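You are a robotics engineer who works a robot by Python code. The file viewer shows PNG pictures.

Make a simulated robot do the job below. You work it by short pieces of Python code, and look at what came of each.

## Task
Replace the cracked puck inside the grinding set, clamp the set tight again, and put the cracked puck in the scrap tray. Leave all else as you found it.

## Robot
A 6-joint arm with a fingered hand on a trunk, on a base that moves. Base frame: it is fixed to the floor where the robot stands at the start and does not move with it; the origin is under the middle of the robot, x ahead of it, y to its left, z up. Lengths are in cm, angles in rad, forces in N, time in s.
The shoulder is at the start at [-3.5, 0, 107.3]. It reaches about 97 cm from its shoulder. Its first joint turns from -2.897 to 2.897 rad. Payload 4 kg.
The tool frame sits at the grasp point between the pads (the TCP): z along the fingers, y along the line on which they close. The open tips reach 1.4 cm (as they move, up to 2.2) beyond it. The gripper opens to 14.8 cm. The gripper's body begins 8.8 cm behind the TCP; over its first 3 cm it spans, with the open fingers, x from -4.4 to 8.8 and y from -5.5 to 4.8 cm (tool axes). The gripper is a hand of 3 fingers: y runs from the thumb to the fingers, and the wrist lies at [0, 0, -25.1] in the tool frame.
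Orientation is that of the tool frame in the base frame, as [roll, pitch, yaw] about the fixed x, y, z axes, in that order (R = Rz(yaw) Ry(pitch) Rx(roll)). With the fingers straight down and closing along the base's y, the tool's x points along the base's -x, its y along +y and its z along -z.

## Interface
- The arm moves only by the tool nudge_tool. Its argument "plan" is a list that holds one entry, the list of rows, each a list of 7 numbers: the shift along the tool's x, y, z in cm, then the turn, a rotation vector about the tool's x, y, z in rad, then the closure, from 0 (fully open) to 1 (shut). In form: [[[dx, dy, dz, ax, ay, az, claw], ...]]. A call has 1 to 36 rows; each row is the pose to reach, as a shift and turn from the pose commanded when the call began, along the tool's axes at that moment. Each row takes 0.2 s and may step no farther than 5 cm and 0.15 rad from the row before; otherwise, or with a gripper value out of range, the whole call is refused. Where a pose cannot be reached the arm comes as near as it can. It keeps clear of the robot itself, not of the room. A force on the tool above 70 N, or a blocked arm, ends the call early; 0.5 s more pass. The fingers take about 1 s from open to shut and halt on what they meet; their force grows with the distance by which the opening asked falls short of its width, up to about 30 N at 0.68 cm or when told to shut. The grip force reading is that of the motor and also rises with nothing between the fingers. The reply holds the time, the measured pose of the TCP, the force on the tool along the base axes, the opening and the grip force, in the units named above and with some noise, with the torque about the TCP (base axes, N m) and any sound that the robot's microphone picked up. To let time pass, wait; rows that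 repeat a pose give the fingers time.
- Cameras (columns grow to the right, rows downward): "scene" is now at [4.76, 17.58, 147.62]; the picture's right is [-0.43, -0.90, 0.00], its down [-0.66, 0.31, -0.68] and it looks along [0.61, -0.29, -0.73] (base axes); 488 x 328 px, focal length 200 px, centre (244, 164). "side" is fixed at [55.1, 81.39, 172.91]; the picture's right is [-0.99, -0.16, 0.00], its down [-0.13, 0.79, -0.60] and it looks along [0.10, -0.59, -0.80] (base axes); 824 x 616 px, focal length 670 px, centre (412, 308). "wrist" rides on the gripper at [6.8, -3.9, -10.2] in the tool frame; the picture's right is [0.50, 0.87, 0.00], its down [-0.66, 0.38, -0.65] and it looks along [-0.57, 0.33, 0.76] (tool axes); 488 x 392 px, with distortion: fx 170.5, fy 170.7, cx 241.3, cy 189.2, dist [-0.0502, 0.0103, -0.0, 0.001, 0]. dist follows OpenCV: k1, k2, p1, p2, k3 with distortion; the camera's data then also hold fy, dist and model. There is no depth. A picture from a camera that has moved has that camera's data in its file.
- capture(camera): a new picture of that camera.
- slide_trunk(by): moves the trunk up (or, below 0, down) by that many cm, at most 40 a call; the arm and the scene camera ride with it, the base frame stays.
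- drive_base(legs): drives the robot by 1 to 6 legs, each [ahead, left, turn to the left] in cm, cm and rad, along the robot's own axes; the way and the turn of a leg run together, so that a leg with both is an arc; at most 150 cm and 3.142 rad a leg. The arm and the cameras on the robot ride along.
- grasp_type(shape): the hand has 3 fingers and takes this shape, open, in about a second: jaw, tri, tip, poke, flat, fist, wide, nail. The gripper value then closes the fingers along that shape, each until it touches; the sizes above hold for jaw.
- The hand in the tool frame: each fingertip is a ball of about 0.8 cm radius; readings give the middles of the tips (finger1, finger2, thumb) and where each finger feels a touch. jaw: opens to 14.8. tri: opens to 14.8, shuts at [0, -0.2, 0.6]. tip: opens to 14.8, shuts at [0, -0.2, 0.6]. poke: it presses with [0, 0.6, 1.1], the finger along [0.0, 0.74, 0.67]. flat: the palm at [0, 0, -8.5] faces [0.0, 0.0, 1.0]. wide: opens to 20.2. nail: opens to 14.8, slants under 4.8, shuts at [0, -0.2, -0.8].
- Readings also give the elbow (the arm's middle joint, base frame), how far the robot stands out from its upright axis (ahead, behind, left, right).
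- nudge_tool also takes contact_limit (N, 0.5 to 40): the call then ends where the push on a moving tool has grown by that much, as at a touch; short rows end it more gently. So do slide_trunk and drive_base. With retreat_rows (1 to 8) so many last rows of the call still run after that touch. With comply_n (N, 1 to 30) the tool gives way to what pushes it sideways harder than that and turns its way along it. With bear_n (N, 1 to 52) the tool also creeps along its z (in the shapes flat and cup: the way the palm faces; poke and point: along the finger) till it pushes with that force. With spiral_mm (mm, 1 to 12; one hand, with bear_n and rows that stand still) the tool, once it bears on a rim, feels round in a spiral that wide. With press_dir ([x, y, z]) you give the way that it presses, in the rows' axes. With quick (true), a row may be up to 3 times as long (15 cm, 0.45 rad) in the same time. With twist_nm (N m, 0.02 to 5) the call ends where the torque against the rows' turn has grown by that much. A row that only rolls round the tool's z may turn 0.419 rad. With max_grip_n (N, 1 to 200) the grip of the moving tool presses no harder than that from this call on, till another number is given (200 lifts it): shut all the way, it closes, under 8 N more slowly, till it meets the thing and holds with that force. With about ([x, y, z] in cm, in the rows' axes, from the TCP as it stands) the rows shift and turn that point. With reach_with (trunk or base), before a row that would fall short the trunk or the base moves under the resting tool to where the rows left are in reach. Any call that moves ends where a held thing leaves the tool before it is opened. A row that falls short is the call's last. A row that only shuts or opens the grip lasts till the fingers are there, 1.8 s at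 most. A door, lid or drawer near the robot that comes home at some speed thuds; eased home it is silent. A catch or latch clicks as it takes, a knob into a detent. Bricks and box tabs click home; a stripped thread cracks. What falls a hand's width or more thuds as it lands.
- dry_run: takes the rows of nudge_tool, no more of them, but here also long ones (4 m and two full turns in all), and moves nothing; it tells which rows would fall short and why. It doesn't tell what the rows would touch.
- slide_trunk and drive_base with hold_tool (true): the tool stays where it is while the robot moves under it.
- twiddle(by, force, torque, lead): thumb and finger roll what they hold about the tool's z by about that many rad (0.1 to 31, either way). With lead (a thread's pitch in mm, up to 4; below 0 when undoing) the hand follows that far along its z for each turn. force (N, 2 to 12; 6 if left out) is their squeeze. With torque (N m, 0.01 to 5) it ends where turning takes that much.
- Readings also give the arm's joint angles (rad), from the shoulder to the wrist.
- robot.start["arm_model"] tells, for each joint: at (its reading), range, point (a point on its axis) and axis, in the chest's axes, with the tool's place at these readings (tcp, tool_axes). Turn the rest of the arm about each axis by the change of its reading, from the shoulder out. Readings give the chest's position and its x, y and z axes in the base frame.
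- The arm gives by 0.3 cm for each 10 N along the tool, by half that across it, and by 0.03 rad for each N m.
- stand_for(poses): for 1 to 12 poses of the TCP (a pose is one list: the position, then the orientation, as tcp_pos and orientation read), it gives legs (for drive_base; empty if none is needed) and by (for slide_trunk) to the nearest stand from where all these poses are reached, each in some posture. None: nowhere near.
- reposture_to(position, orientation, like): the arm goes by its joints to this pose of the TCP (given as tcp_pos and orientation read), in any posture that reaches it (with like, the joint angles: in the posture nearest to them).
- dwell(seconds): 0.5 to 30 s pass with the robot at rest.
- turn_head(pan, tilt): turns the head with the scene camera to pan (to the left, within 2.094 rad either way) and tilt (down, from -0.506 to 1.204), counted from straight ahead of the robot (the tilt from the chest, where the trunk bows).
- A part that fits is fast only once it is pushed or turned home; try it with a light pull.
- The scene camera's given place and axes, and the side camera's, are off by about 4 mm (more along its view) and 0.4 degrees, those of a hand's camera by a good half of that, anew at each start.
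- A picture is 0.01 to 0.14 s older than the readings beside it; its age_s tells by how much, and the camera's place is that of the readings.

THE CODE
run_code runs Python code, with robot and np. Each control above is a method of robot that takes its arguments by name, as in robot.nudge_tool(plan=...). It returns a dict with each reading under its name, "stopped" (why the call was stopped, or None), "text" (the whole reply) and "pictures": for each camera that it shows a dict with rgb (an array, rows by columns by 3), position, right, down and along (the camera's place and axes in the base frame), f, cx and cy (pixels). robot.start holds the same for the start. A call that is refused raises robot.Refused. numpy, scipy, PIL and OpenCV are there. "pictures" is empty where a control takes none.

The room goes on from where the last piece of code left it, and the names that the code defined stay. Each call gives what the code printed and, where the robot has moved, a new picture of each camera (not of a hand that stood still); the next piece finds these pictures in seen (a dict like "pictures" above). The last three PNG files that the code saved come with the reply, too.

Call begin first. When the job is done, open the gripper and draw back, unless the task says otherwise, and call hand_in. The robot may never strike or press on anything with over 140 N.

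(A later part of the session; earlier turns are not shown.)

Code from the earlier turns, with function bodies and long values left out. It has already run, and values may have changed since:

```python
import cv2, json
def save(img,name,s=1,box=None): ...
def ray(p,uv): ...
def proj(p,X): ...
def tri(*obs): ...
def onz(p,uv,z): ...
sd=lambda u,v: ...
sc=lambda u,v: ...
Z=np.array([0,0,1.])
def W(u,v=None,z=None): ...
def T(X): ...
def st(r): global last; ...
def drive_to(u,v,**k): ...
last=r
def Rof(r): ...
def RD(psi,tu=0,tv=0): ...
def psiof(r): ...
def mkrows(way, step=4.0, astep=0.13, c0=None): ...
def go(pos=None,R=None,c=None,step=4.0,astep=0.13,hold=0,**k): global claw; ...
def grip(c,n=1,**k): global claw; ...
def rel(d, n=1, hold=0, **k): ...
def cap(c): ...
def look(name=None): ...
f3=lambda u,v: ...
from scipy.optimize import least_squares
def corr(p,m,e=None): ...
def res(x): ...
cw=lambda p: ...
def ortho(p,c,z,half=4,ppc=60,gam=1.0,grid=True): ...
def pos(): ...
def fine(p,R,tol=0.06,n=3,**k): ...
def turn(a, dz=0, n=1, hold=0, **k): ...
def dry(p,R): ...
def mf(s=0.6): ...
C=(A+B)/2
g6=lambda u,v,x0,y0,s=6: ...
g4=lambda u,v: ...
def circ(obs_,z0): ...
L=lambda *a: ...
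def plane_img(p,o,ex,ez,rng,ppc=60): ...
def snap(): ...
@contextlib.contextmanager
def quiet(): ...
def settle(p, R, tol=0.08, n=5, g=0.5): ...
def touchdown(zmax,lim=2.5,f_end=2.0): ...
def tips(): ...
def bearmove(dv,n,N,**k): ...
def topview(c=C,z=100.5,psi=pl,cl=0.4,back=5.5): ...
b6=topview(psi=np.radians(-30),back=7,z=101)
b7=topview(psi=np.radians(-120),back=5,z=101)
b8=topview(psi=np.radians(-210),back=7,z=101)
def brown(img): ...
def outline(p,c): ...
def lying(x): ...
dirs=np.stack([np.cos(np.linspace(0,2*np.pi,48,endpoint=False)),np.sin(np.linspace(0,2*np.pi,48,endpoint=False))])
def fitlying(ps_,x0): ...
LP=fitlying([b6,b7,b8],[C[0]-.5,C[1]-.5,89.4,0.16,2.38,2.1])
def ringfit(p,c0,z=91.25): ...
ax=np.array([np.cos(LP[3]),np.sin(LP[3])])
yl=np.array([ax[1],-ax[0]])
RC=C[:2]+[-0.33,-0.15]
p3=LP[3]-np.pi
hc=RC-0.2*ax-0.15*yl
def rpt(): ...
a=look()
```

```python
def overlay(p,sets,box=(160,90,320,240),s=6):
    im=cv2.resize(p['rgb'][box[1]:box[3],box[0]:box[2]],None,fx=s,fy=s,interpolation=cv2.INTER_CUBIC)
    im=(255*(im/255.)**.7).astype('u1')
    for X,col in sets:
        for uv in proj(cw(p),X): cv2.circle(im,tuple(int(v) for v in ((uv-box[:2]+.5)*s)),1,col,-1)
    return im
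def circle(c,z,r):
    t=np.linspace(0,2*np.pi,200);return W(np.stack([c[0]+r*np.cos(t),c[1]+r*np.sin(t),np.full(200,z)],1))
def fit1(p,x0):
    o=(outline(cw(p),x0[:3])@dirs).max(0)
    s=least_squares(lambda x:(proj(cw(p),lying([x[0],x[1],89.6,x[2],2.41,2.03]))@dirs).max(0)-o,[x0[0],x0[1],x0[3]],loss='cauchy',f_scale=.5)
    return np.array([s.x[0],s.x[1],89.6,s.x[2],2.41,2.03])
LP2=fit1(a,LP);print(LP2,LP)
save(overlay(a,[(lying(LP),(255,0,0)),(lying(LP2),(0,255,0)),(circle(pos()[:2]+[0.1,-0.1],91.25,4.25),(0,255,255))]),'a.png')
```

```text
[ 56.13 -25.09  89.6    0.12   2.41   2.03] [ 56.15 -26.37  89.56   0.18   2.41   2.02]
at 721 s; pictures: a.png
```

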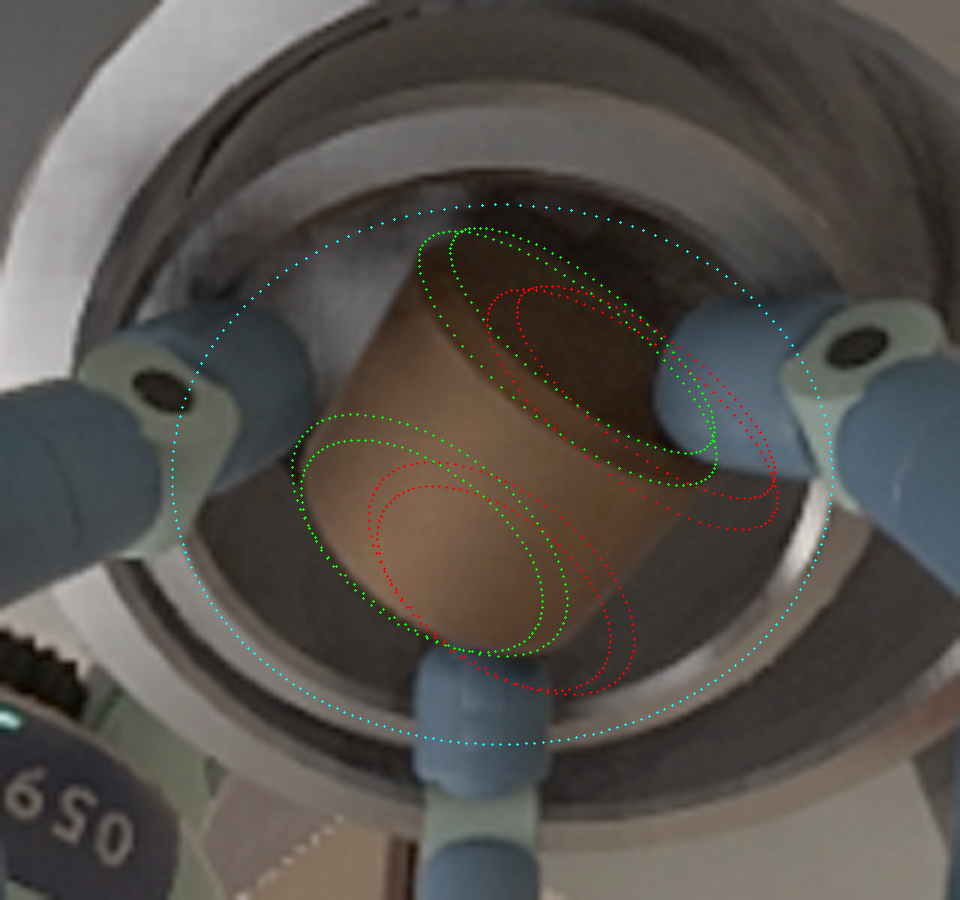

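```python
LP=LP2;ax=np.array([np.cos(LP[3]),np.sin(LP[3])]);yl=np.array([ax[1],-ax[0]]);p3=LP[3]-np.pi
with quiet():
    rel([0.3,-0.1,0.35],n=2);grip(0.63,3);settle([*(LP[:2]+0.0*yl),92.1],p3)
mf();tips();rpt()
for i in range(4):
    d=0.5*yl
    r=rel([d[0],d[1],0],n=6);f=mf();tips();rpt()
    if np.linalg.norm(f)>14: break
a=look();LP2=fit1(a,LP+np.r_[yl*1.2,0,0,0,0]);print(LP2,(LP2-LP)[:2]@yl)
save(overlay(a,[(lying(LP),(255,0,0)),(lying(LP2),(0,255,0))]),'a.png')
save(ortho(cw(a),C,91.25,7,50,.7),'b.png')
```

```text
pos [ 56.16 -25.01  92.16] meanF [-1.89 -1.55  3.1 ] M [ 0.05 -0.03 -0.06]
   r [3.42 3.52 3.52] z [0.56 0.66 0.6 ] abs z [91.6  91.5  91.56] touch [[3.81, 1.6, 1.06], None, [-0.13, -4.01, 1.08]] gf 0.1
   hand rel. puck: along 0.04 lateral -0.08 [[2.99, 1.66, 0.56], [-3.05, 1.76, 0.66], [0.0, -3.52, 0.6]]
t 727.2 stop None | tcpT [ 56.24 -25.42  92.21] ori [3.139, -0.003, 0.554] F [-3.29  1.7   2.8 ] M [-0.   -0.08  0.03] w 5.37 gf 0.0
  pos [ 56.24 -25.42  92.25] meanF [-2.95  2.64  3.56] M [-0.07 -0.13  0.  ]
   r [3.51 3.52 3.52] z [0.58 0.66 0.62] abs z [91.67 91.59 91.63] touch [[3.41, 2.53, 1.02], None, None] gf 0.0
   hand rel. puck: along 0.07 lateral 0.34 [[3.01, 1.8, 0.58], [-3.05, 1.76, 0.66], [0.05, -3.52, 0.62]]
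t 729.0 stop None | tcpT [ 56.42 -25.74  92.08] ori [3.139, -0.003, 0.554] F [-2.7   2.76  5.9 ] M [-0.07 -0.11  0.04] w 5.37 gf 0.0
  pos [ 56.42 -25.74  92.08] meanF [-2.76  3.34  5.01] M [-0.04 -0.17  0.07]
   r [3.62 3.49 3.52] z [0.61 0.57 0.62] abs z [91.47 91.51 91.46] touch [[3.41, 2.51, 0.97], [-3.41, 2.41, 0.98], None] gf 0.0
   hand rel. puck: along 0.2 lateral 0.68 [[3.12, 1.84, 0.61], [-3.03, 1.73, 0.57], [0.05, -3.52, 0.62]]
t 731.3 stop None | tcpT [ 56.58 -26.29  92.14] ori [3.138, -0.002, 0.553] F [-0.72  4.72  5.3 ] M [-0.1  -0.04 -0.01] w 5.59 gf 0.0
  pos [ 56.59 -26.32  92.15] meanF [-0.67  4.21  6.06] M [-0.11  0.07  0.  ]
   r [3.64 3.42 3.62] z [0.66 0.6  0.66] abs z [91.49 91.55 91.49] touch [[3.42, 2.63, 0.96], [-3.32, 2.41, 1.0], [-0.01, -3.1, 1.06]] gf 0.1
   hand rel. puck: along 0.31 lateral 1.28 [[3.14, 1.85, 0.66], [-2.96, 1.71, 0.6], [-0.02, -3.62, 0.66]]
t 733.6 stop None | tcpT [ 56.55 -26.81  92.27] ori [3.141, -0.001, 0.554] F [-1.15  5.24  7.1 ] M [ 0.01  0.07 -0.03] w 5.58 gf 0.0
  pos [ 56.56 -26.83  92.29] meanF [-0.08  5.77  8.1 ] M [-0.02  0.02  0.  ]
   r [3.62 3.59 3.47] z [0.56 0.61 0.62] abs z [91.73 91.68 91.67] touch [[3.28, 2.52, 1.19], [-3.32, 2.52, 1.09], [-0.04, -3.17, 1.02]] gf 0.1
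   hand rel. puck: along 0.21 lateral 1.78 [[3.12, 1.83, 0.56], [-3.13, 1.75, 0.61], [0.0, -3.47, 0.62]]
t 734.8 stop None | tcpT [ 56.55 -26.81  92.28] ori [3.141, 0.002, 0.552] F [-0.15  5.99  8.  ] M [-0.02  0.11 -0.01] w 5.48 gf 0.1
[ 56.25 -25.38  89.6    0.17   2.41   2.03] 0.3057403853286955
at 735 s; pictures: scene, wrist, side, a.png, b.png
```

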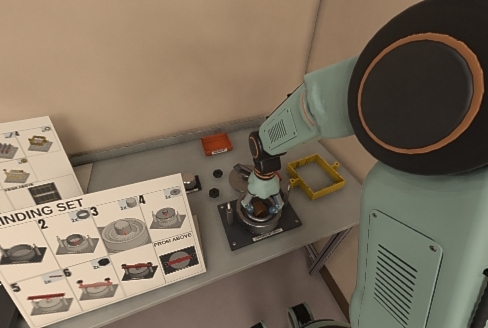

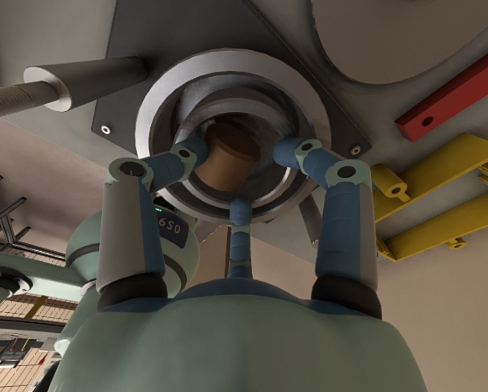

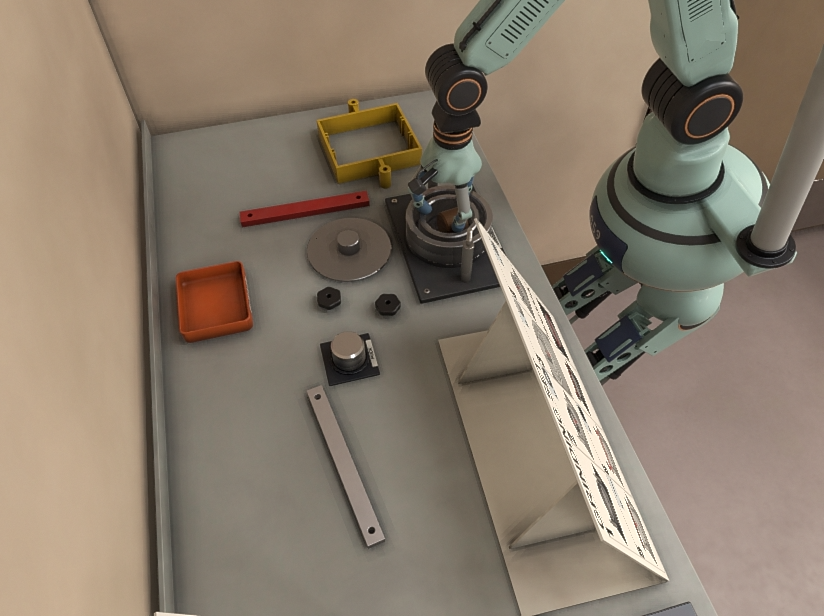

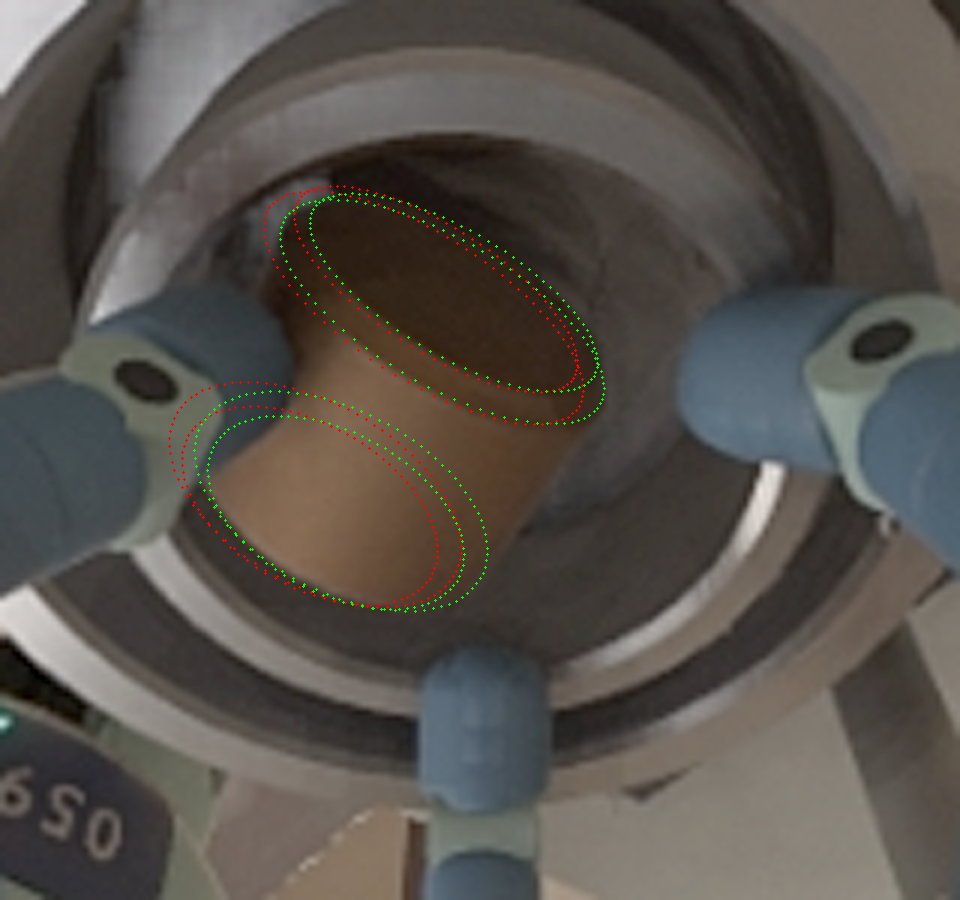

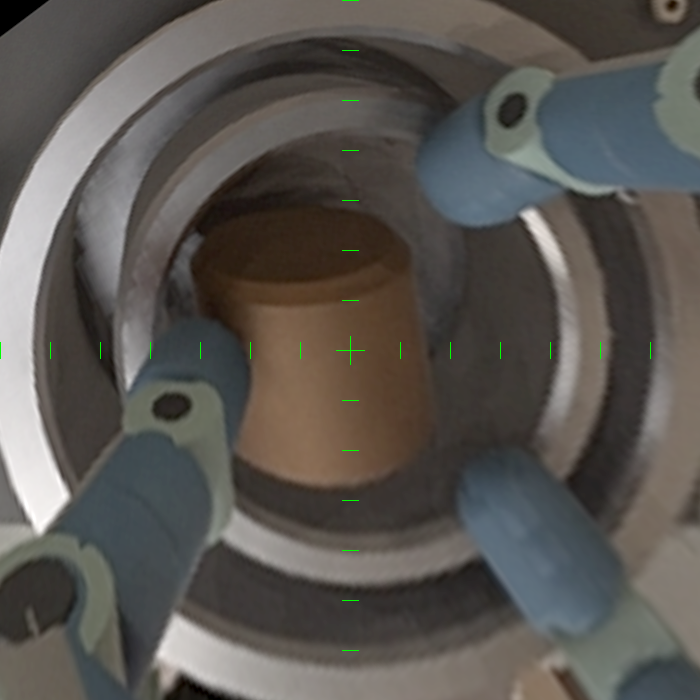

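```python
rel([0,0,1.2],n=8)
with quiet():
    rel([0,0,4],n=3);go([C[0],C[1],101],None,0.4)
b6=topview(psi=np.radians(-120),back=5,z=101)
b7=topview(psi=np.radians(-30),back=6,z=101)
LP=fitlying([b6,b7],LP2);print(LP[:2]-C[:2])
save(np.hstack([ortho(cw(x),C,91.25,6,55,.7) for x in (b6,b7)]),'a.png')
```

```text
t 736.7 stop None | tcpT [ 56.47 -26.93  93.18] ori [3.141, 0.0, 0.553] F [0.43 0.46 1.5 ] M [0.   0.03 0.04] w 5.47 gf 0.0
[ 56.11 -26.01  89.71   0.17   2.41   2.01] 9.471704401854415 0.7435238487530303
[-0.53 -0.19]
at 745 s; pictures: scene, wrist, side, a.png
```

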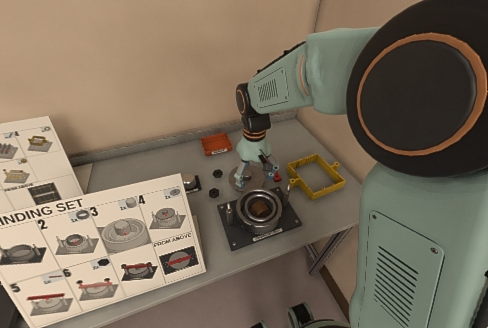

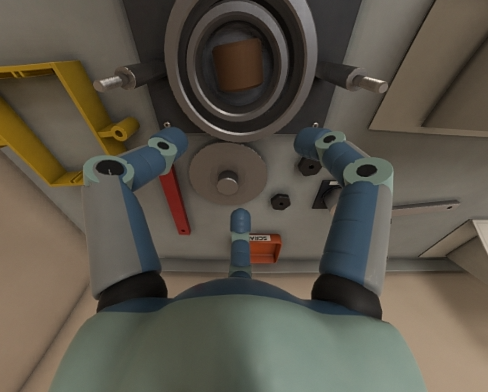

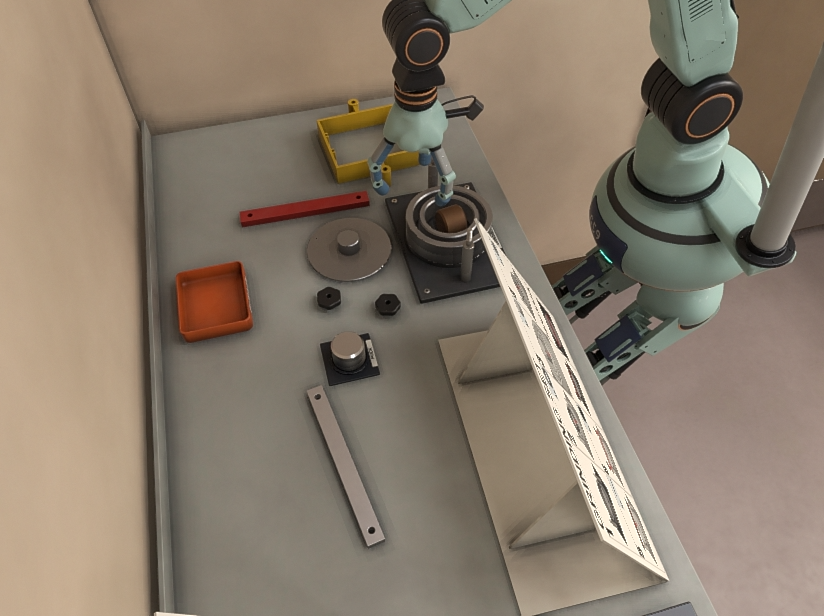

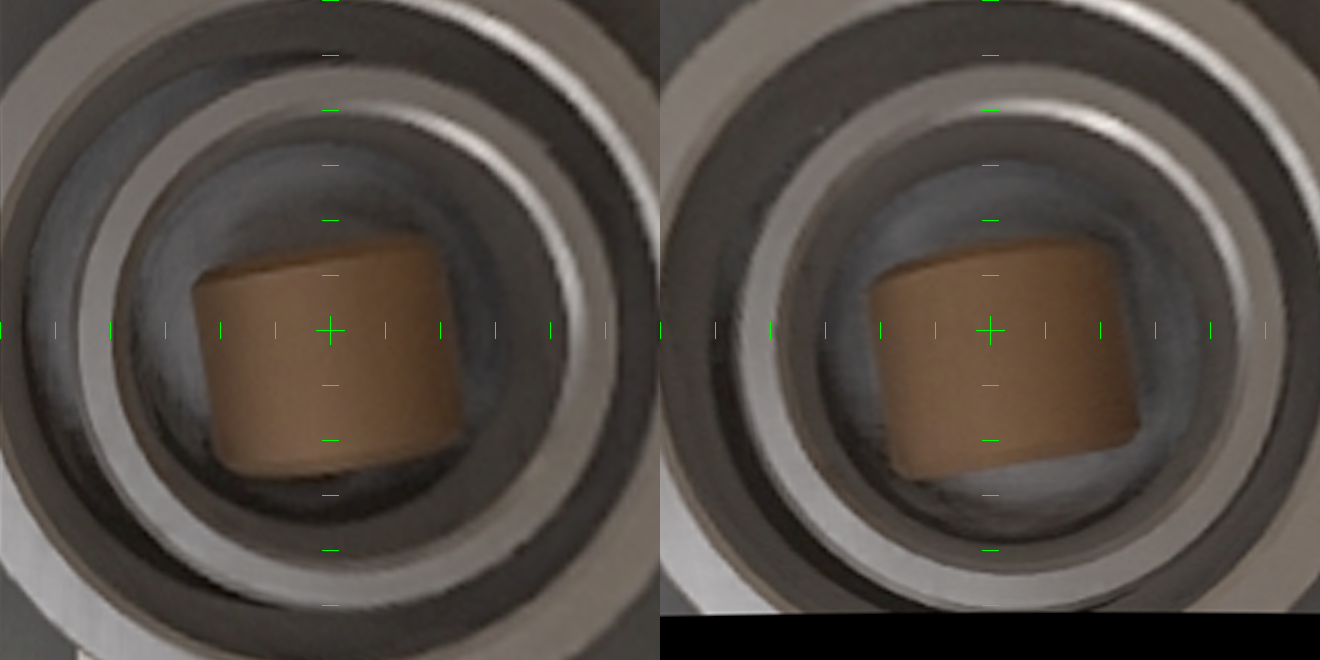

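```python
for i in range(5):
    with quiet(): mf(1.0);a=look()
    print(last['time_s'],fit1(a,LP)[:4])
```

```text
746.0 [ 56.16 -26.04  89.6    0.18]
747.5 [ 56.13 -26.09  89.6    0.16]
749.0 [ 56.14 -26.09  89.6    0.16]
750.6 [ 56.16 -26.04  89.6    0.19]
752.1 [ 56.16 -26.04  89.6    0.19]
at 752 s; pictures: scene, wrist, side
```

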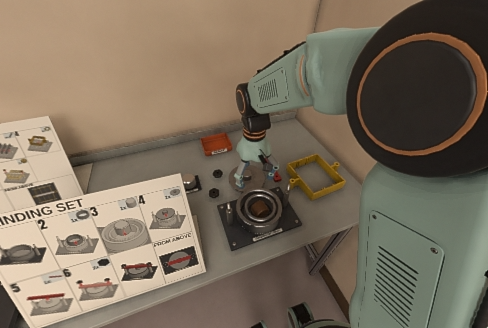

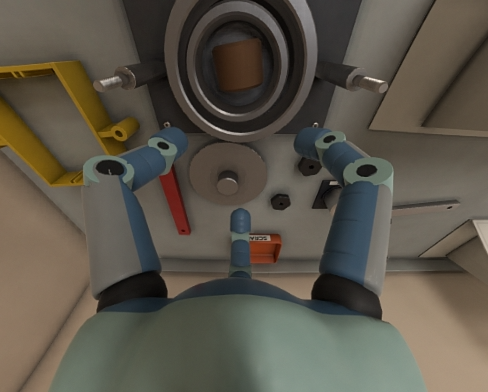

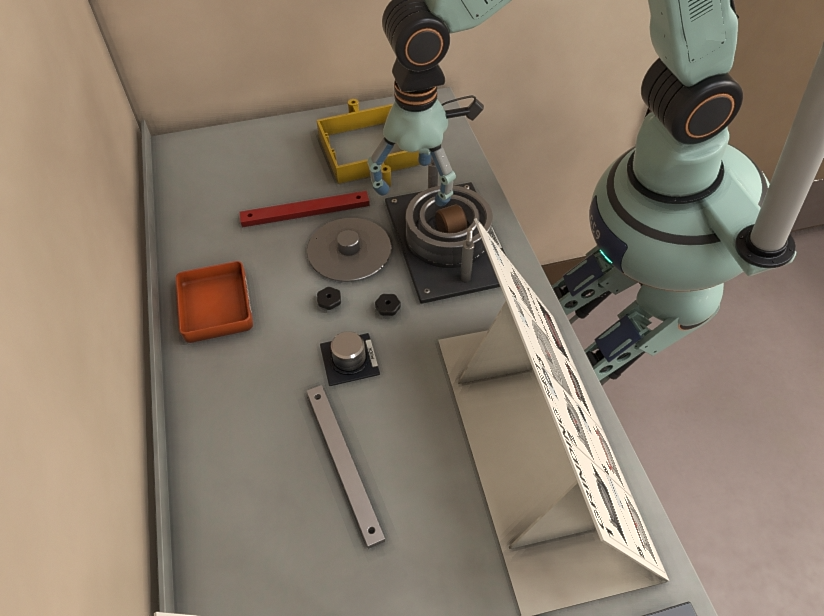

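```python
LP=np.array([56.14,-26.05,89.65,0.17,2.41,2.03])
ax=np.array([np.cos(LP[3]),np.sin(LP[3])]);yl=np.array([ax[1],-ax[0]]);p3=LP[3]-np.pi
hc=LP[:2]+0.15*ax-0.1*yl
with quiet():
    go([*hc,100.5],p3,0.5);grip(0.61,3);go([*hc,95],p3,step=2);go([*hc,93.6],p3,step=1,contact_limit=4);settle([*hc,93.6],p3)
touchdown(2.0,lim=3,f_end=2);tips();rpt()
for i in range(5):
    e=(pos()[:2]-LP[:2]);d=-0.3*yl-0.5*(e@ax)*ax
    with quiet(): r=rel([d[0],d[1],0],n=3)
    f=mf();tips();rpt()
    if np.linalg.norm(f)>14 or (pos()[:2]-LP[:2])@yl<-1.4: break
a=look();LP2=fit1(a,LP);print(LP2,(LP2-LP)[:2]@yl)
save(overlay(a,[(lying(LP),(255,0,0)),(lying(LP2),(0,255,0))]),'a.png')
save(ortho(cw(a),C,91.25,7,50,.7),'b.png')
```

```text
touch at [ 56.34 -25.94  92.24] F [ 0.53 -3.31  2.07] tips [[3.22, 1.9, 0.58], [-3.2, 1.72, 0.57], [-0.03, -3.58, 0.6]] touch [None, None, [0.37, -4.04, 1.33]] ball bottom 90.85666666666667
   r [3.74 3.63 3.58] z [0.58 0.57 0.6 ] abs z [91.66 91.67 91.64] touch [None, None, [0.37, -4.04, 1.33]] gf 0.0
   hand rel. puck: along 0.21 lateral -0.07 [[3.22, 1.9, 0.58], [-3.2, 1.72, 0.57], [-0.03, -3.58, 0.6]]
  pos [ 56.12 -25.79  92.31] meanF [ 1.84 -2.96  3.01] M [ 0.04 -0.01 -0.01]
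   r [3.74 3.66 3.71] z [0.58 0.61 0.56] abs z [91.73 91.7  91.75] touch [None, [-3.76, 1.86, 1.09], [0.5, -4.11, 1.3]] gf 0.0
   hand rel. puck: along 0.02 lateral -0.26 [[3.22, 1.9, 0.58], [-3.24, 1.71, 0.61], [-0.05, -3.71, 0.56]]
  pos [ 56.16 -25.55  92.27] meanF [ 0.5  -4.2   3.89] M [0.12 0.03 0.  ]
   r [3.74 3.68 3.6 ] z [0.58 0.55 0.63] abs z [91.69 91.72 91.64] touch [None, [-3.9, 1.76, 1.1], [0.4, -3.95, 1.29]] gf 0.0
   hand rel. puck: along 0.11 lateral -0.49 [[3.22, 1.9, 0.58], [-3.22, 1.79, 0.55], [0.04, -3.6, 0.63]]
  pos [ 56.14 -25.3   92.19] meanF [ 1.17 -2.55  3.55] M [0.01 0.03 0.01]
   r [3.74 3.7  3.72] z [0.58 0.54 0.67] abs z [91.61 91.65 91.52] touch [None, [-3.76, 1.89, 1.13], [-0.37, -4.13, 1.28]] gf 0.0
   hand rel. puck: along 0.13 lateral -0.74 [[3.22, 1.9, 0.58], [-3.18, 1.89, 0.54], [0.03, -3.72, 0.67]]
  pos [ 55.87 -24.94  92.34] meanF [ 1.68 -3.62  4.86] M [ 0.17  0.03 -0.03]
   r [3.74 3.69 3.52] z [0.58 0.66 0.55] abs z [91.76 91.68 91.79] touch [None, None, [-0.41, -3.87, 1.35]] gf 0.2
   hand rel. puck: along -0.08 lateral -1.14 [[3.22, 1.9, 0.58], [-3.21, 1.81, 0.66], [-0.02, -3.52, 0.55]]
  pos [ 55.9  -24.75  92.24] meanF [-0.38 -6.24  2.87] M [0.03 0.03 0.02]
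   r [3.74 3.79 3.54] z [0.58 0.62 0.49] abs z [91.66 91.62 91.75] touch [None, None, [0.45, -3.84, 1.33]] gf 0.1
   hand rel. puck: along -0.02 lateral -1.32 [[3.22, 1.9, 0.58], [-3.24, 1.97, 0.62], [0.0, -3.54, 0.49]]
t 776.4 stop None | tcpT [ 55.91 -24.78  92.26] ori [-3.14, 0.001, 0.598] F [-0.32 -6.55  3.1 ] M [0.03 0.02 0.04] w 5.8 gf 0.2
[ 56.07 -26.02  89.6    0.11   2.41   2.03] -0.044792039499660236
at 776 s; pictures: scene, wrist, side, a.png, b.png
```

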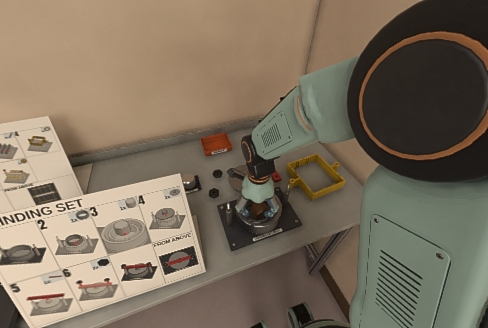

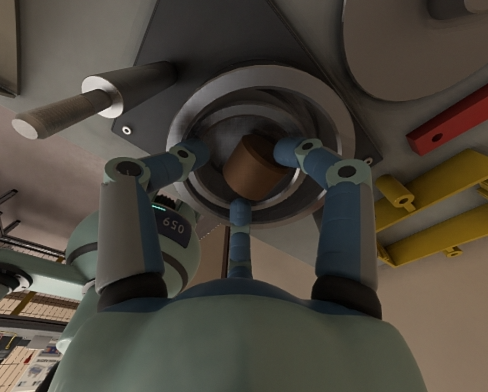

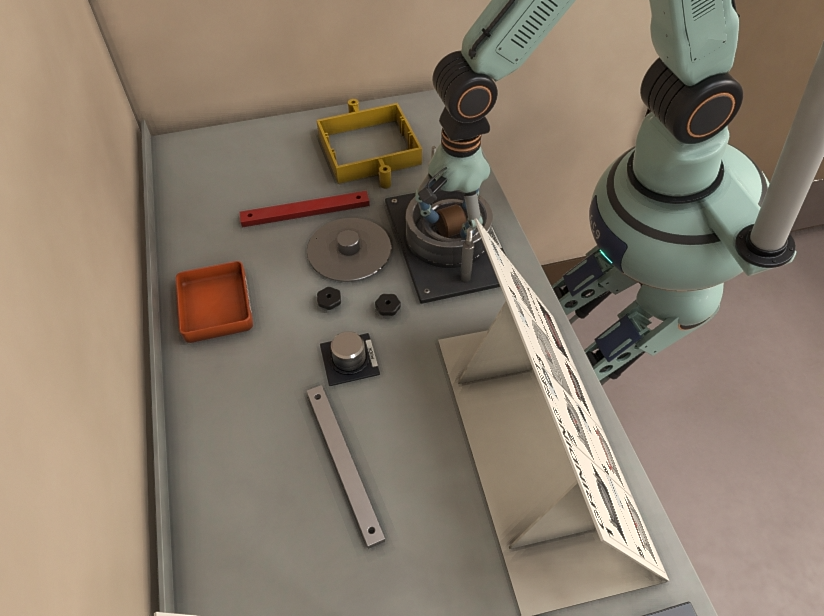

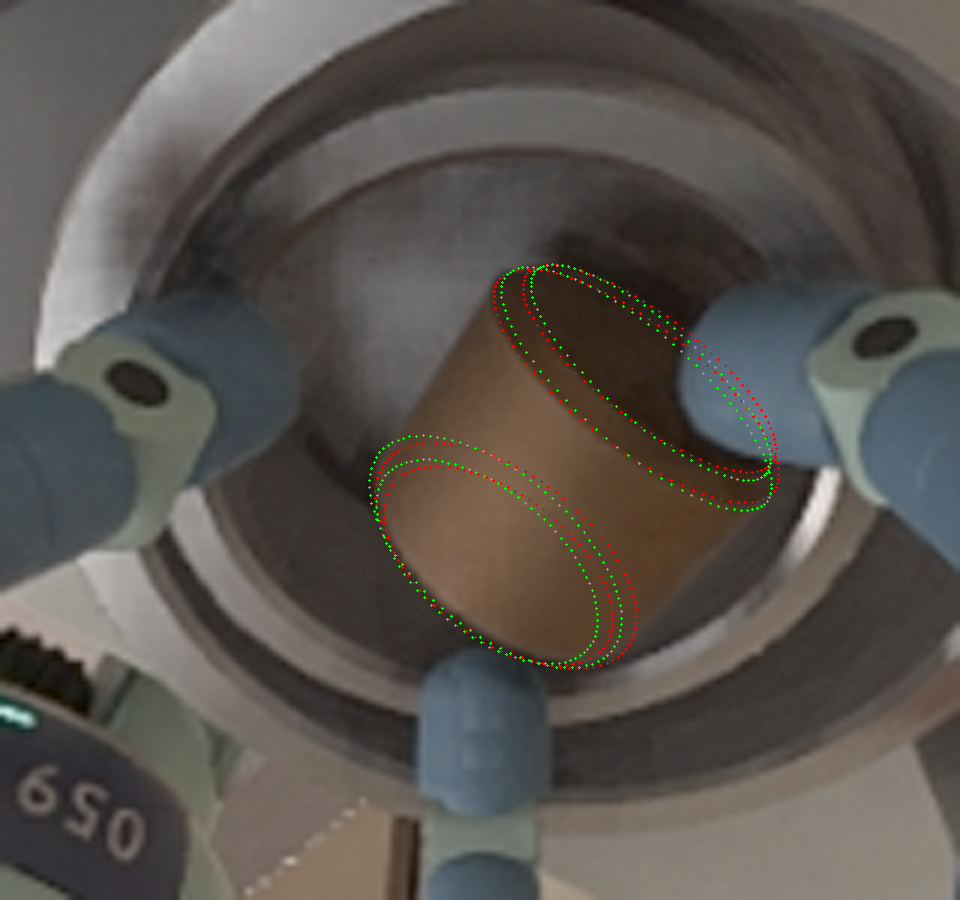

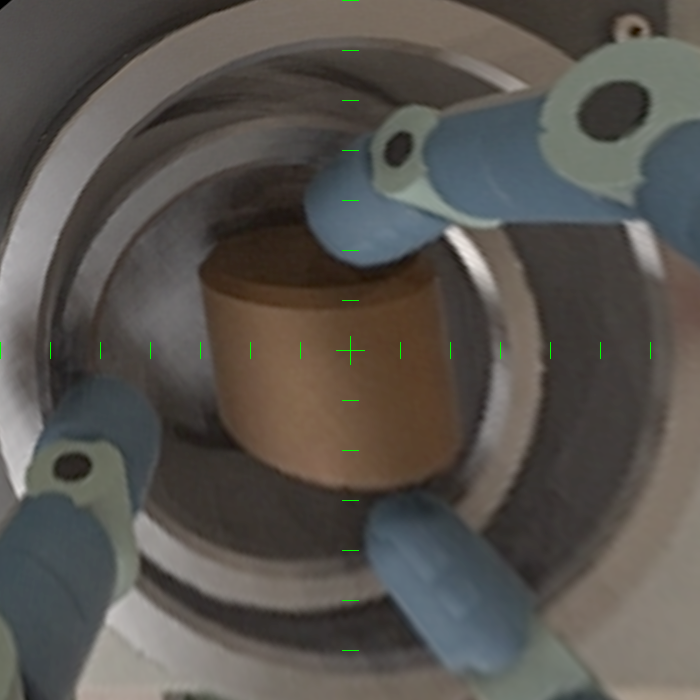

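```python
with quiet(): rel([0.08,-0.08,0]);grip(0.66,3)
mf();tips();rpt()
touchdown(1.2,lim=4,f_end=4);tips();rpt()
a=look();LP2=fit1(a,LP);print(LP2,(LP2-LP)[:2]@yl)
grip(1.0,3,max_grip_n=4);mf();tips();rpt()
b=look();LP3=fit1(b,LP);print(LP3,(LP3-LP)[:2]@yl)
save(np.hstack([overlay(a,[(lying(LP),(255,0,0))],s=5),overlay(b,[(lying(LP),(255,0,0))],s=5)]),'a.png')
```

```text
pos [ 56.06 -24.62  92.23] meanF [ 0.14  0.27 -0.05] M [-0.    0.01 -0.02]
   r [3.26 3.39 3.38] z [0.64 0.53 0.6 ] abs z [91.59 91.7  91.63] touch None gf 0.0
   hand rel. puck: along 0.16 lateral -1.42 [[2.77, 1.71, 0.64], [-2.93, 1.7, 0.53], [0.02, -3.38, 0.6]]
touch at [ 56.09 -24.88  91.9 ] F [ 2.38 -3.49  4.3 ] tips [[2.77, 1.71, 0.64], [-2.8, 1.65, 0.62], [-0.02, -3.29, 0.55]] touch [None, [-3.59, 2.01, 0.82], [0.07, -4.0, 0.69]] ball bottom 90.49666666666667
   r [3.26 3.25 3.29] z [0.64 0.62 0.55] abs z [91.26 91.28 91.35] touch [None, [-3.59, 2.01, 0.82], [0.07, -4.0, 0.69]] gf 0.0
   hand rel. puck: along 0.15 lateral -1.16 [[2.77, 1.71, 0.64], [-2.8, 1.65, 0.62], [-0.02, -3.29, 0.55]]
t 784.6 stop None | tcpT [ 56.1  -24.87  91.89] ori [3.139, 0.002, 0.597] F [ 2.7  -4.95  4.4 ] M [0.02 0.09 0.05] w 5.01 gf 0.1
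[ 56.22 -26.09  89.6    0.12   2.41   2.03] 0.052754376081725264
t 785.7 stop None | tcpT [ 55.98 -24.72  91.65] ori [3.141, 0.0, 0.597] F [0.83 0.39 0.9 ] M [-0.05  0.01 -0.05] w 3.06 gf 0.0
  pos [ 55.98 -24.68  91.64] meanF [0.07 1.3  0.37] M [-0.02 -0.    0.05]
   r [2.98 3.07 1.15] z [0.58 0.64 0.61] abs z [91.06 91.   91.03] touch [[2.04, 1.4, 0.53], [-1.98, 1.5, 0.63], [0.01, -0.48, 0.83]] gf 4.6
   hand rel. puck: along 0.08 lateral -1.37 [[2.64, 1.39, 0.58], [-2.62, 1.6, 0.64], [-0.02, -1.15, 0.61]]
t 786.9 stop None | tcpT [ 55.98 -24.66  91.64] ori [3.141, 0.0, 0.597] F [-0.46  1.41  0.2 ] M [0.01 0.   0.01] w 2.36 gf 4.3
[ 56.22 -26.24  89.6    0.12   2.41   2.03] 0.19565588963656852
at 787 s; pictures: scene, wrist, side, a.png
```

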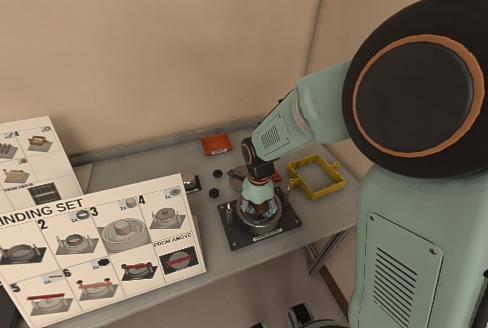

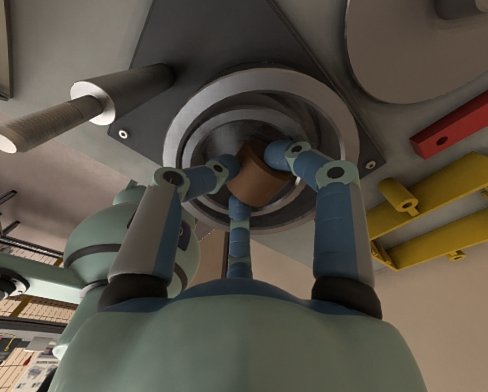

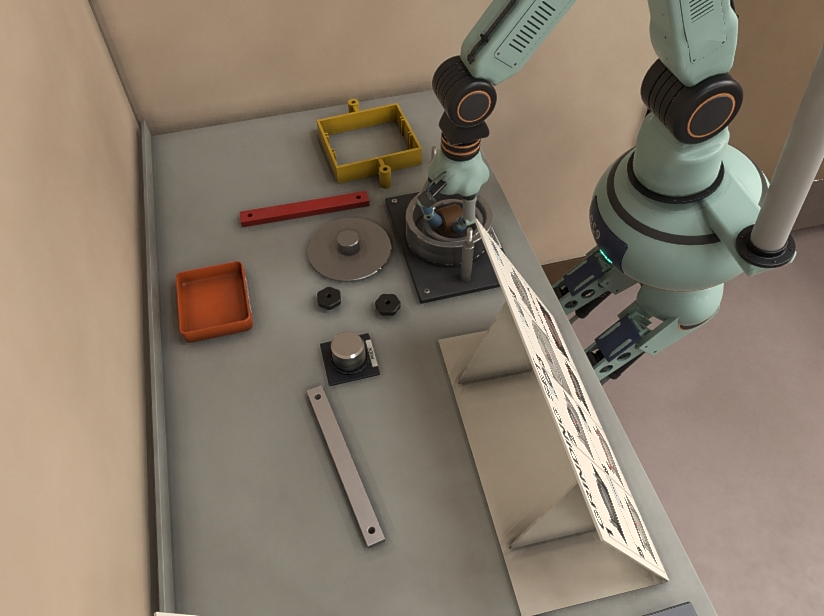

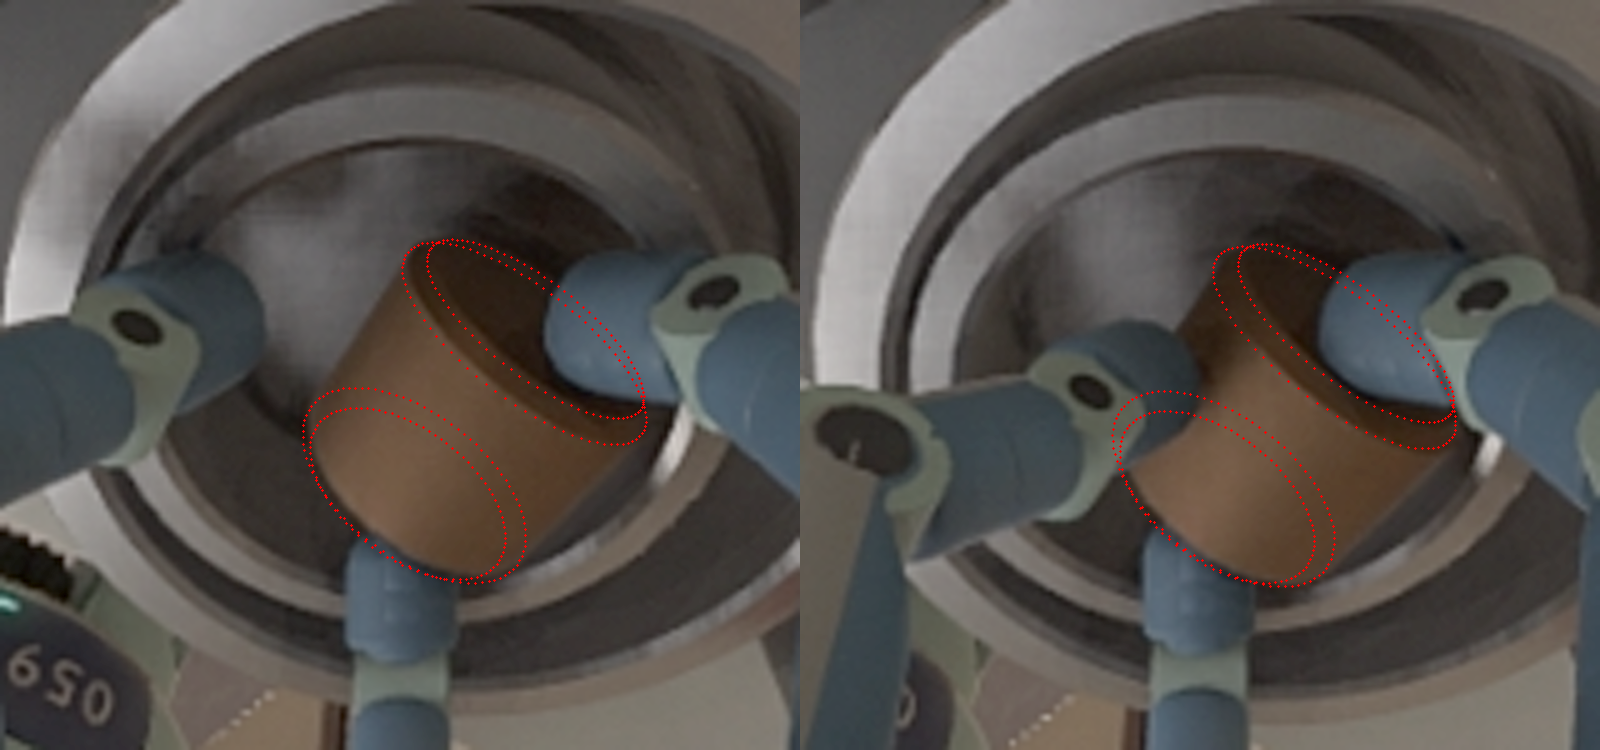

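```python
grip(1.0,1,max_grip_n=3)
bearmove(-0.6*yl,12,10);f=mf();tips();rpt()
b=look();LP3=fit1(b,LP+np.r_[-0.4*yl,0,0,0,0]);print(LP3,(LP3-LP)[:2]@yl)
save(overlay(b,[(lying(LP3),(255,0,0))],s=5),'a.png')
```

```text
t 787.3 stop None | tcpT [ 55.98 -24.66  91.64] ori [3.141, 0.0, 0.597] F [-0.49  1.1   0.3 ] M [ 0.02 -0.03  0.  ] w 2.36 gf 3.0
t 789.9 stop None | tcpT [ 55.86 -24.08  91.16] ori [3.138, 0.002, 0.599] F [-0.46  0.21  7.8 ] M [-0.18  0.1   0.01] w 2.37 gf 3.7
  pos [ 55.86 -24.08  91.16] meanF [0.43 0.67 8.08] M [-0.1   0.13  0.04]
   r [2.98 2.99 0.87] z [0.58 0.49 0.56] abs z [90.58 90.67 90.6 ] touch [[2.03, 1.38, 0.65], [-2.76, 1.78, 0.43], [0.0, -0.27, 0.78]] gf 2.6
   hand rel. puck: along 0.06 lateral -1.99 [[2.64, 1.39, 0.58], [-2.58, 1.52, 0.49], [0.01, -0.87, 0.56]]
t 791.0 stop None | tcpT [ 55.86 -24.08  91.16] ori [3.138, 0.002, 0.601] F [-0.09  1.25  8.3 ] M [-0.1   0.1   0.05] w 2.37 gf 3.3
[ 56.25 -25.87  89.6    0.18   2.41   2.03] -0.16378134463587882
at 791 s; pictures: scene, wrist, side, a.png
```

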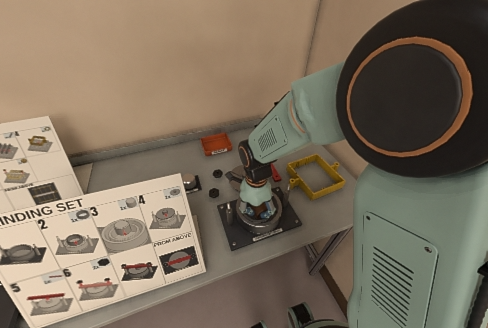

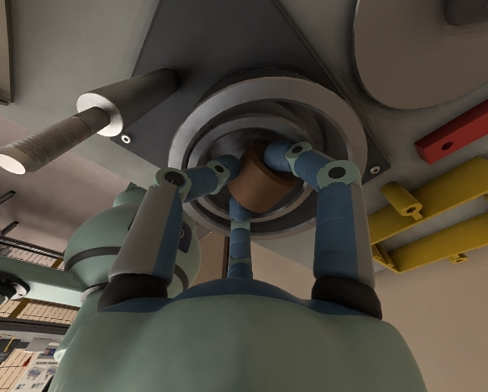

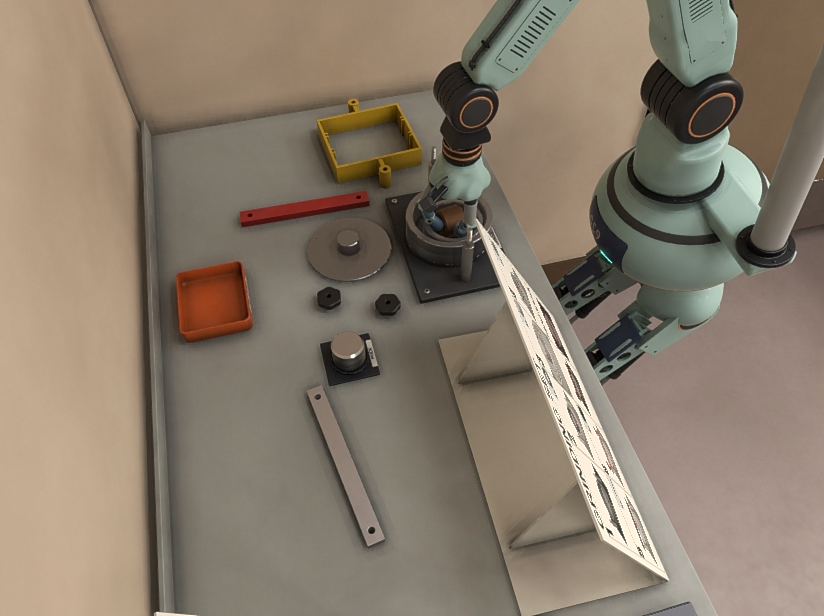

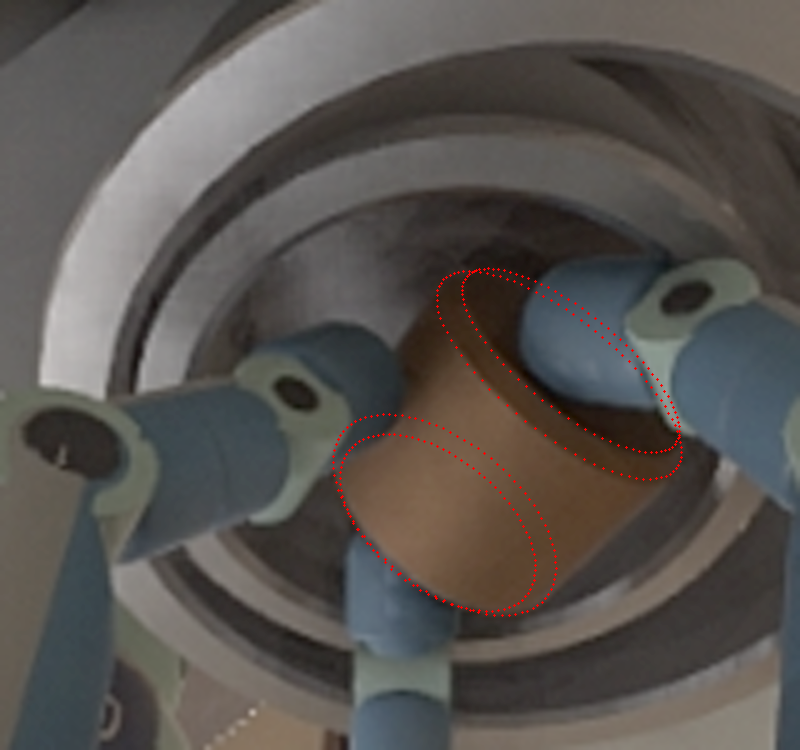

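```python
grip(1.0,2,max_grip_n=10);mf();tips()
grip(1.0,2,max_grip_n=17);mf();tips();rpt()
q0=look()
r=rel([0,0,1.3],n=10);f=mf();tips();rpt()
q1=look()
f=mf(5);tips();rpt()
q2=look()
save(np.hstack([x['rgb'][120:230,195:310] for x in (q0,q1,q2)]),'a.png',4.5)
```

```text
t 791.7 stop None | tcpT [ 55.86 -24.08  91.13] ori [3.138, 0.002, 0.599] F [0.58 1.05 7.6 ] M [-0.14  0.07  0.  ] w 2.44 gf 9.9
  pos [ 55.86 -24.08  91.13] meanF [0.4  0.71 7.15] M [-0.12  0.08  0.02]
   r [2.92 2.87 0.82] z [0.6  0.51 0.5 ] abs z [90.53 90.62 90.63] touch [[2.06, 1.42, 0.58], [-2.46, 1.73, 0.4], [0.0, -0.17, 0.61]] gf 10.3
t 792.9 stop None | tcpT [ 55.86 -24.06  91.11] ori [3.138, 0.002, 0.599] F [0.38 1.81 8.  ] M [-0.08  0.07 -0.03] w 2.38 gf 16.7
  pos [ 55.85 -24.07  91.12] meanF [0.03 1.12 6.78] M [-0.13  0.09 -0.01]
   r [2.91 2.87 0.7 ] z [0.39 0.51 0.42] abs z [90.73 90.61 90.7 ] touch [[2.07, 1.4, 0.45], [-2.29, 1.59, 0.41], [0.07, -0.26, 0.58]] gf 16.6
   hand rel. puck: along 0.05 lateral -2.0 [[2.51, 1.47, 0.39], [-2.45, 1.49, 0.51], [-0.02, -0.7, 0.42]]
t 794.0 stop None | tcpT [ 55.86 -24.06  91.11] ori [3.138, 0.0, 0.599] F [0.44 1.23 6.5 ] M [-0.12  0.09  0.01] w 2.38 gf 17.4
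t 796.2 stop None | tcpT [ 55.9  -24.01  92.03] ori [-3.138, 0.002, 0.596] F [-0.09  0.04 -6.5 ] M [ 0.14  0.02 -0.04] w 2.31 gf 17.0
  pos [ 55.9  -24.01  92.01] meanF [ 0.03 -0.24 -6.04] M [ 0.11 -0.    0.03]
   r [2.9  2.87 0.59] z [0.62 0.51 0.6 ] abs z [91.39 91.5  91.41] touch [[1.98, 1.41, 0.57], [-2.05, 1.58, 0.42], [-0.02, -0.07, 0.56]] gf 16.7
   hand rel. puck: along 0.11 lateral -2.05 [[2.53, 1.42, 0.62], [-2.45, 1.49, 0.51], [0.05, -0.59, 0.6]]
t 797.3 stop None | tcpT [ 55.9  -24.01  92.01] ori [-3.138, 0.002, 0.596] F [ 0.34  0.51 -5.7 ] M [0.12 0.02 0.  ] w 2.28 gf 16.8
  pos [ 55.9  -24.01  92.01] meanF [ 0.07  0.02 -5.86] M [ 0.12  0.01 -0.01]
   r [2.99 2.87 0.59] z [0.56 0.51 0.6 ] abs z [91.45 91.5  91.41] touch [[2.11, 1.51, 0.61], [-2.02, 1.59, 0.5], [-0.01, -0.1, 0.73]] gf 16.7
   hand rel. puck: along 0.11 lateral -2.05 [[2.56, 1.54, 0.56], [-2.45, 1.49, 0.51], [0.05, -0.59, 0.6]]
t 802.8 stop None | tcpT [ 55.9  -24.01  92.01] ori [-3.138, 0.002, 0.596] F [ 0.25 -0.66 -5.5 ] M [ 0.09 -0.02  0.06] w 2.28 gf 16.7
at 803 s; pictures: scene, wrist, side, a.png
```

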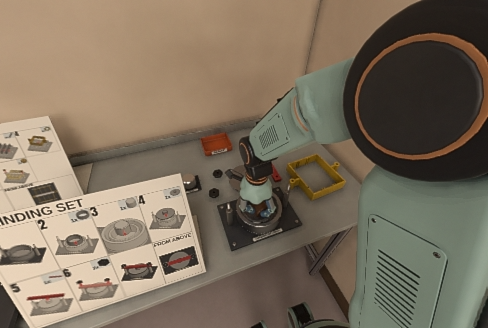

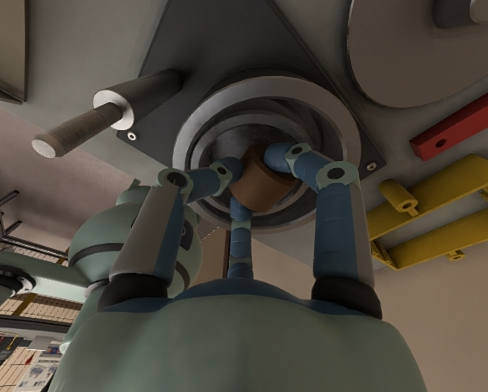

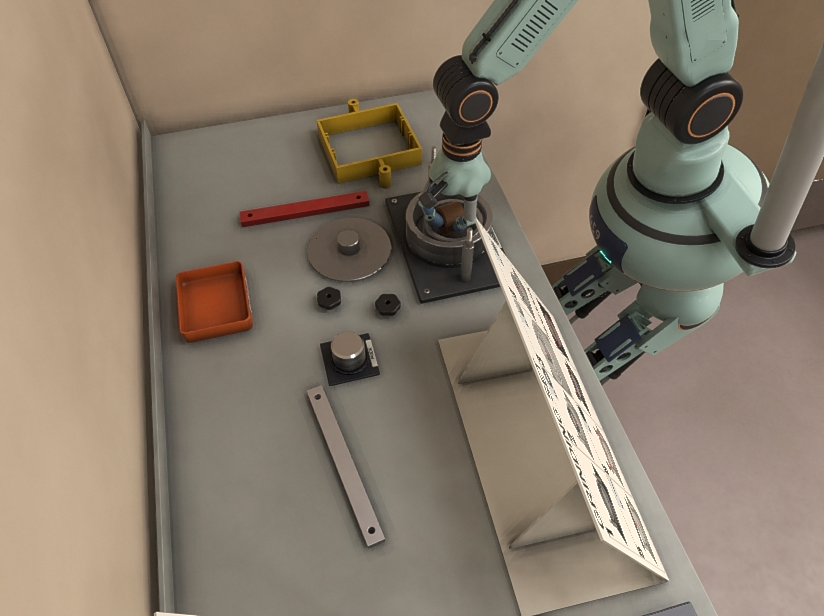

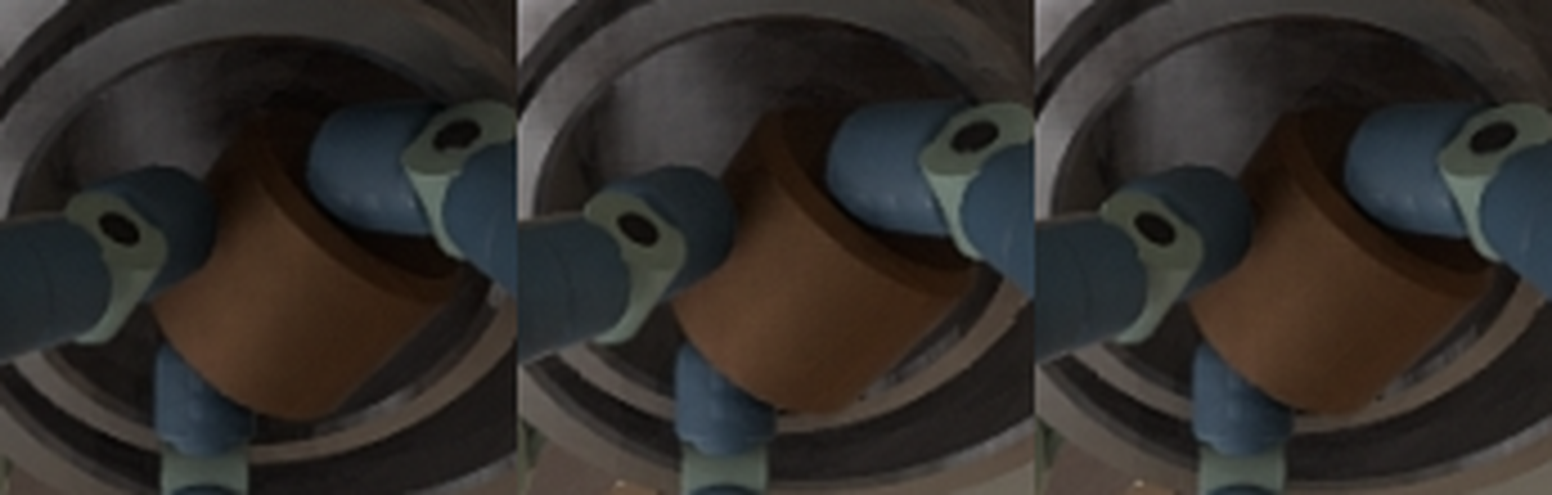

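```python
def intool(p):
    x=fit1(p,np.r_[T(p['tcp'])[:2]+2*yl,T(p['tcp'])[2]-1.5,LP[3:]]);return x
def edge(p):
    o=outline(cw(p),np.r_[T(p['tcp']+p['R']@[0,2,-0.5])]);return (o@dirs).max(0)[[0,6,12,18,24,30,36,42]]
print(edge(q1));print(edge(q2))
mf(12);tips();q3=look();print(edge(q3))
for k in range(2):
    with quiet(): rel([0,0,0.8],n=2);rel([0,0,-0.8],n=2)
f=mf();tips();q4=look();print(edge(q4))
save(np.hstack([x['rgb'][120:230,195:310] for x in (q2,q3,q4)]),'a.png',4.5)
```

```text
[ 296.38  339.23  211.88  -26.16 -229.12 -279.13 -142.63   85.91]
[ 296.12  339.41  211.88  -26.34 -228.87 -279.48 -142.63   86.62]
  pos [ 55.9  -24.01  92.01] meanF [-0.1   0.02 -5.88] M [0.14 0.04 0.  ]
   r [2.99 2.87 0.59] z [0.56 0.51 0.6 ] abs z [91.45 91.5  91.41] touch [[2.02, 1.56, 0.56], [-1.99, 1.61, 0.42], [0.03, -0.15, 0.66]] gf 16.3
t 815.3 stop None | tcpT [ 55.9  -24.01  92.01] ori [-3.138, 0.002, 0.596] F [ 0.16  0.59 -5.3 ] M [ 0.12  0.01 -0.01] w 2.28 gf 16.9
[ 296.38  339.76  211.88  -26.16 -228.87 -279.31 -142.88   86.44]
  pos [ 55.91 -23.99  92.23] meanF [-0.03  0.06 -6.02] M [ 0.12  0.02 -0.01]
   r [2.99 2.87 0.59] z [0.56 0.51 0.6 ] abs z [91.67 91.72 91.63] touch [[1.98, 1.5, 0.64], [-2.0, 1.61, 0.47], [0.02, -0.07, 0.73]] gf 16.6
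t 820.1 stop None | tcpT [ 55.91 -23.99  92.23] ori [3.138, -0.001, 0.598] F [-0.42 -0.69 -6.1 ] M [0.12 0.01 0.02] w 2.28 gf 16.8
[ 299.62  340.83  211.63  -26.34 -228.87 -279.48 -143.38   85.38]
at 820 s; pictures: scene, wrist, side, a.png
```

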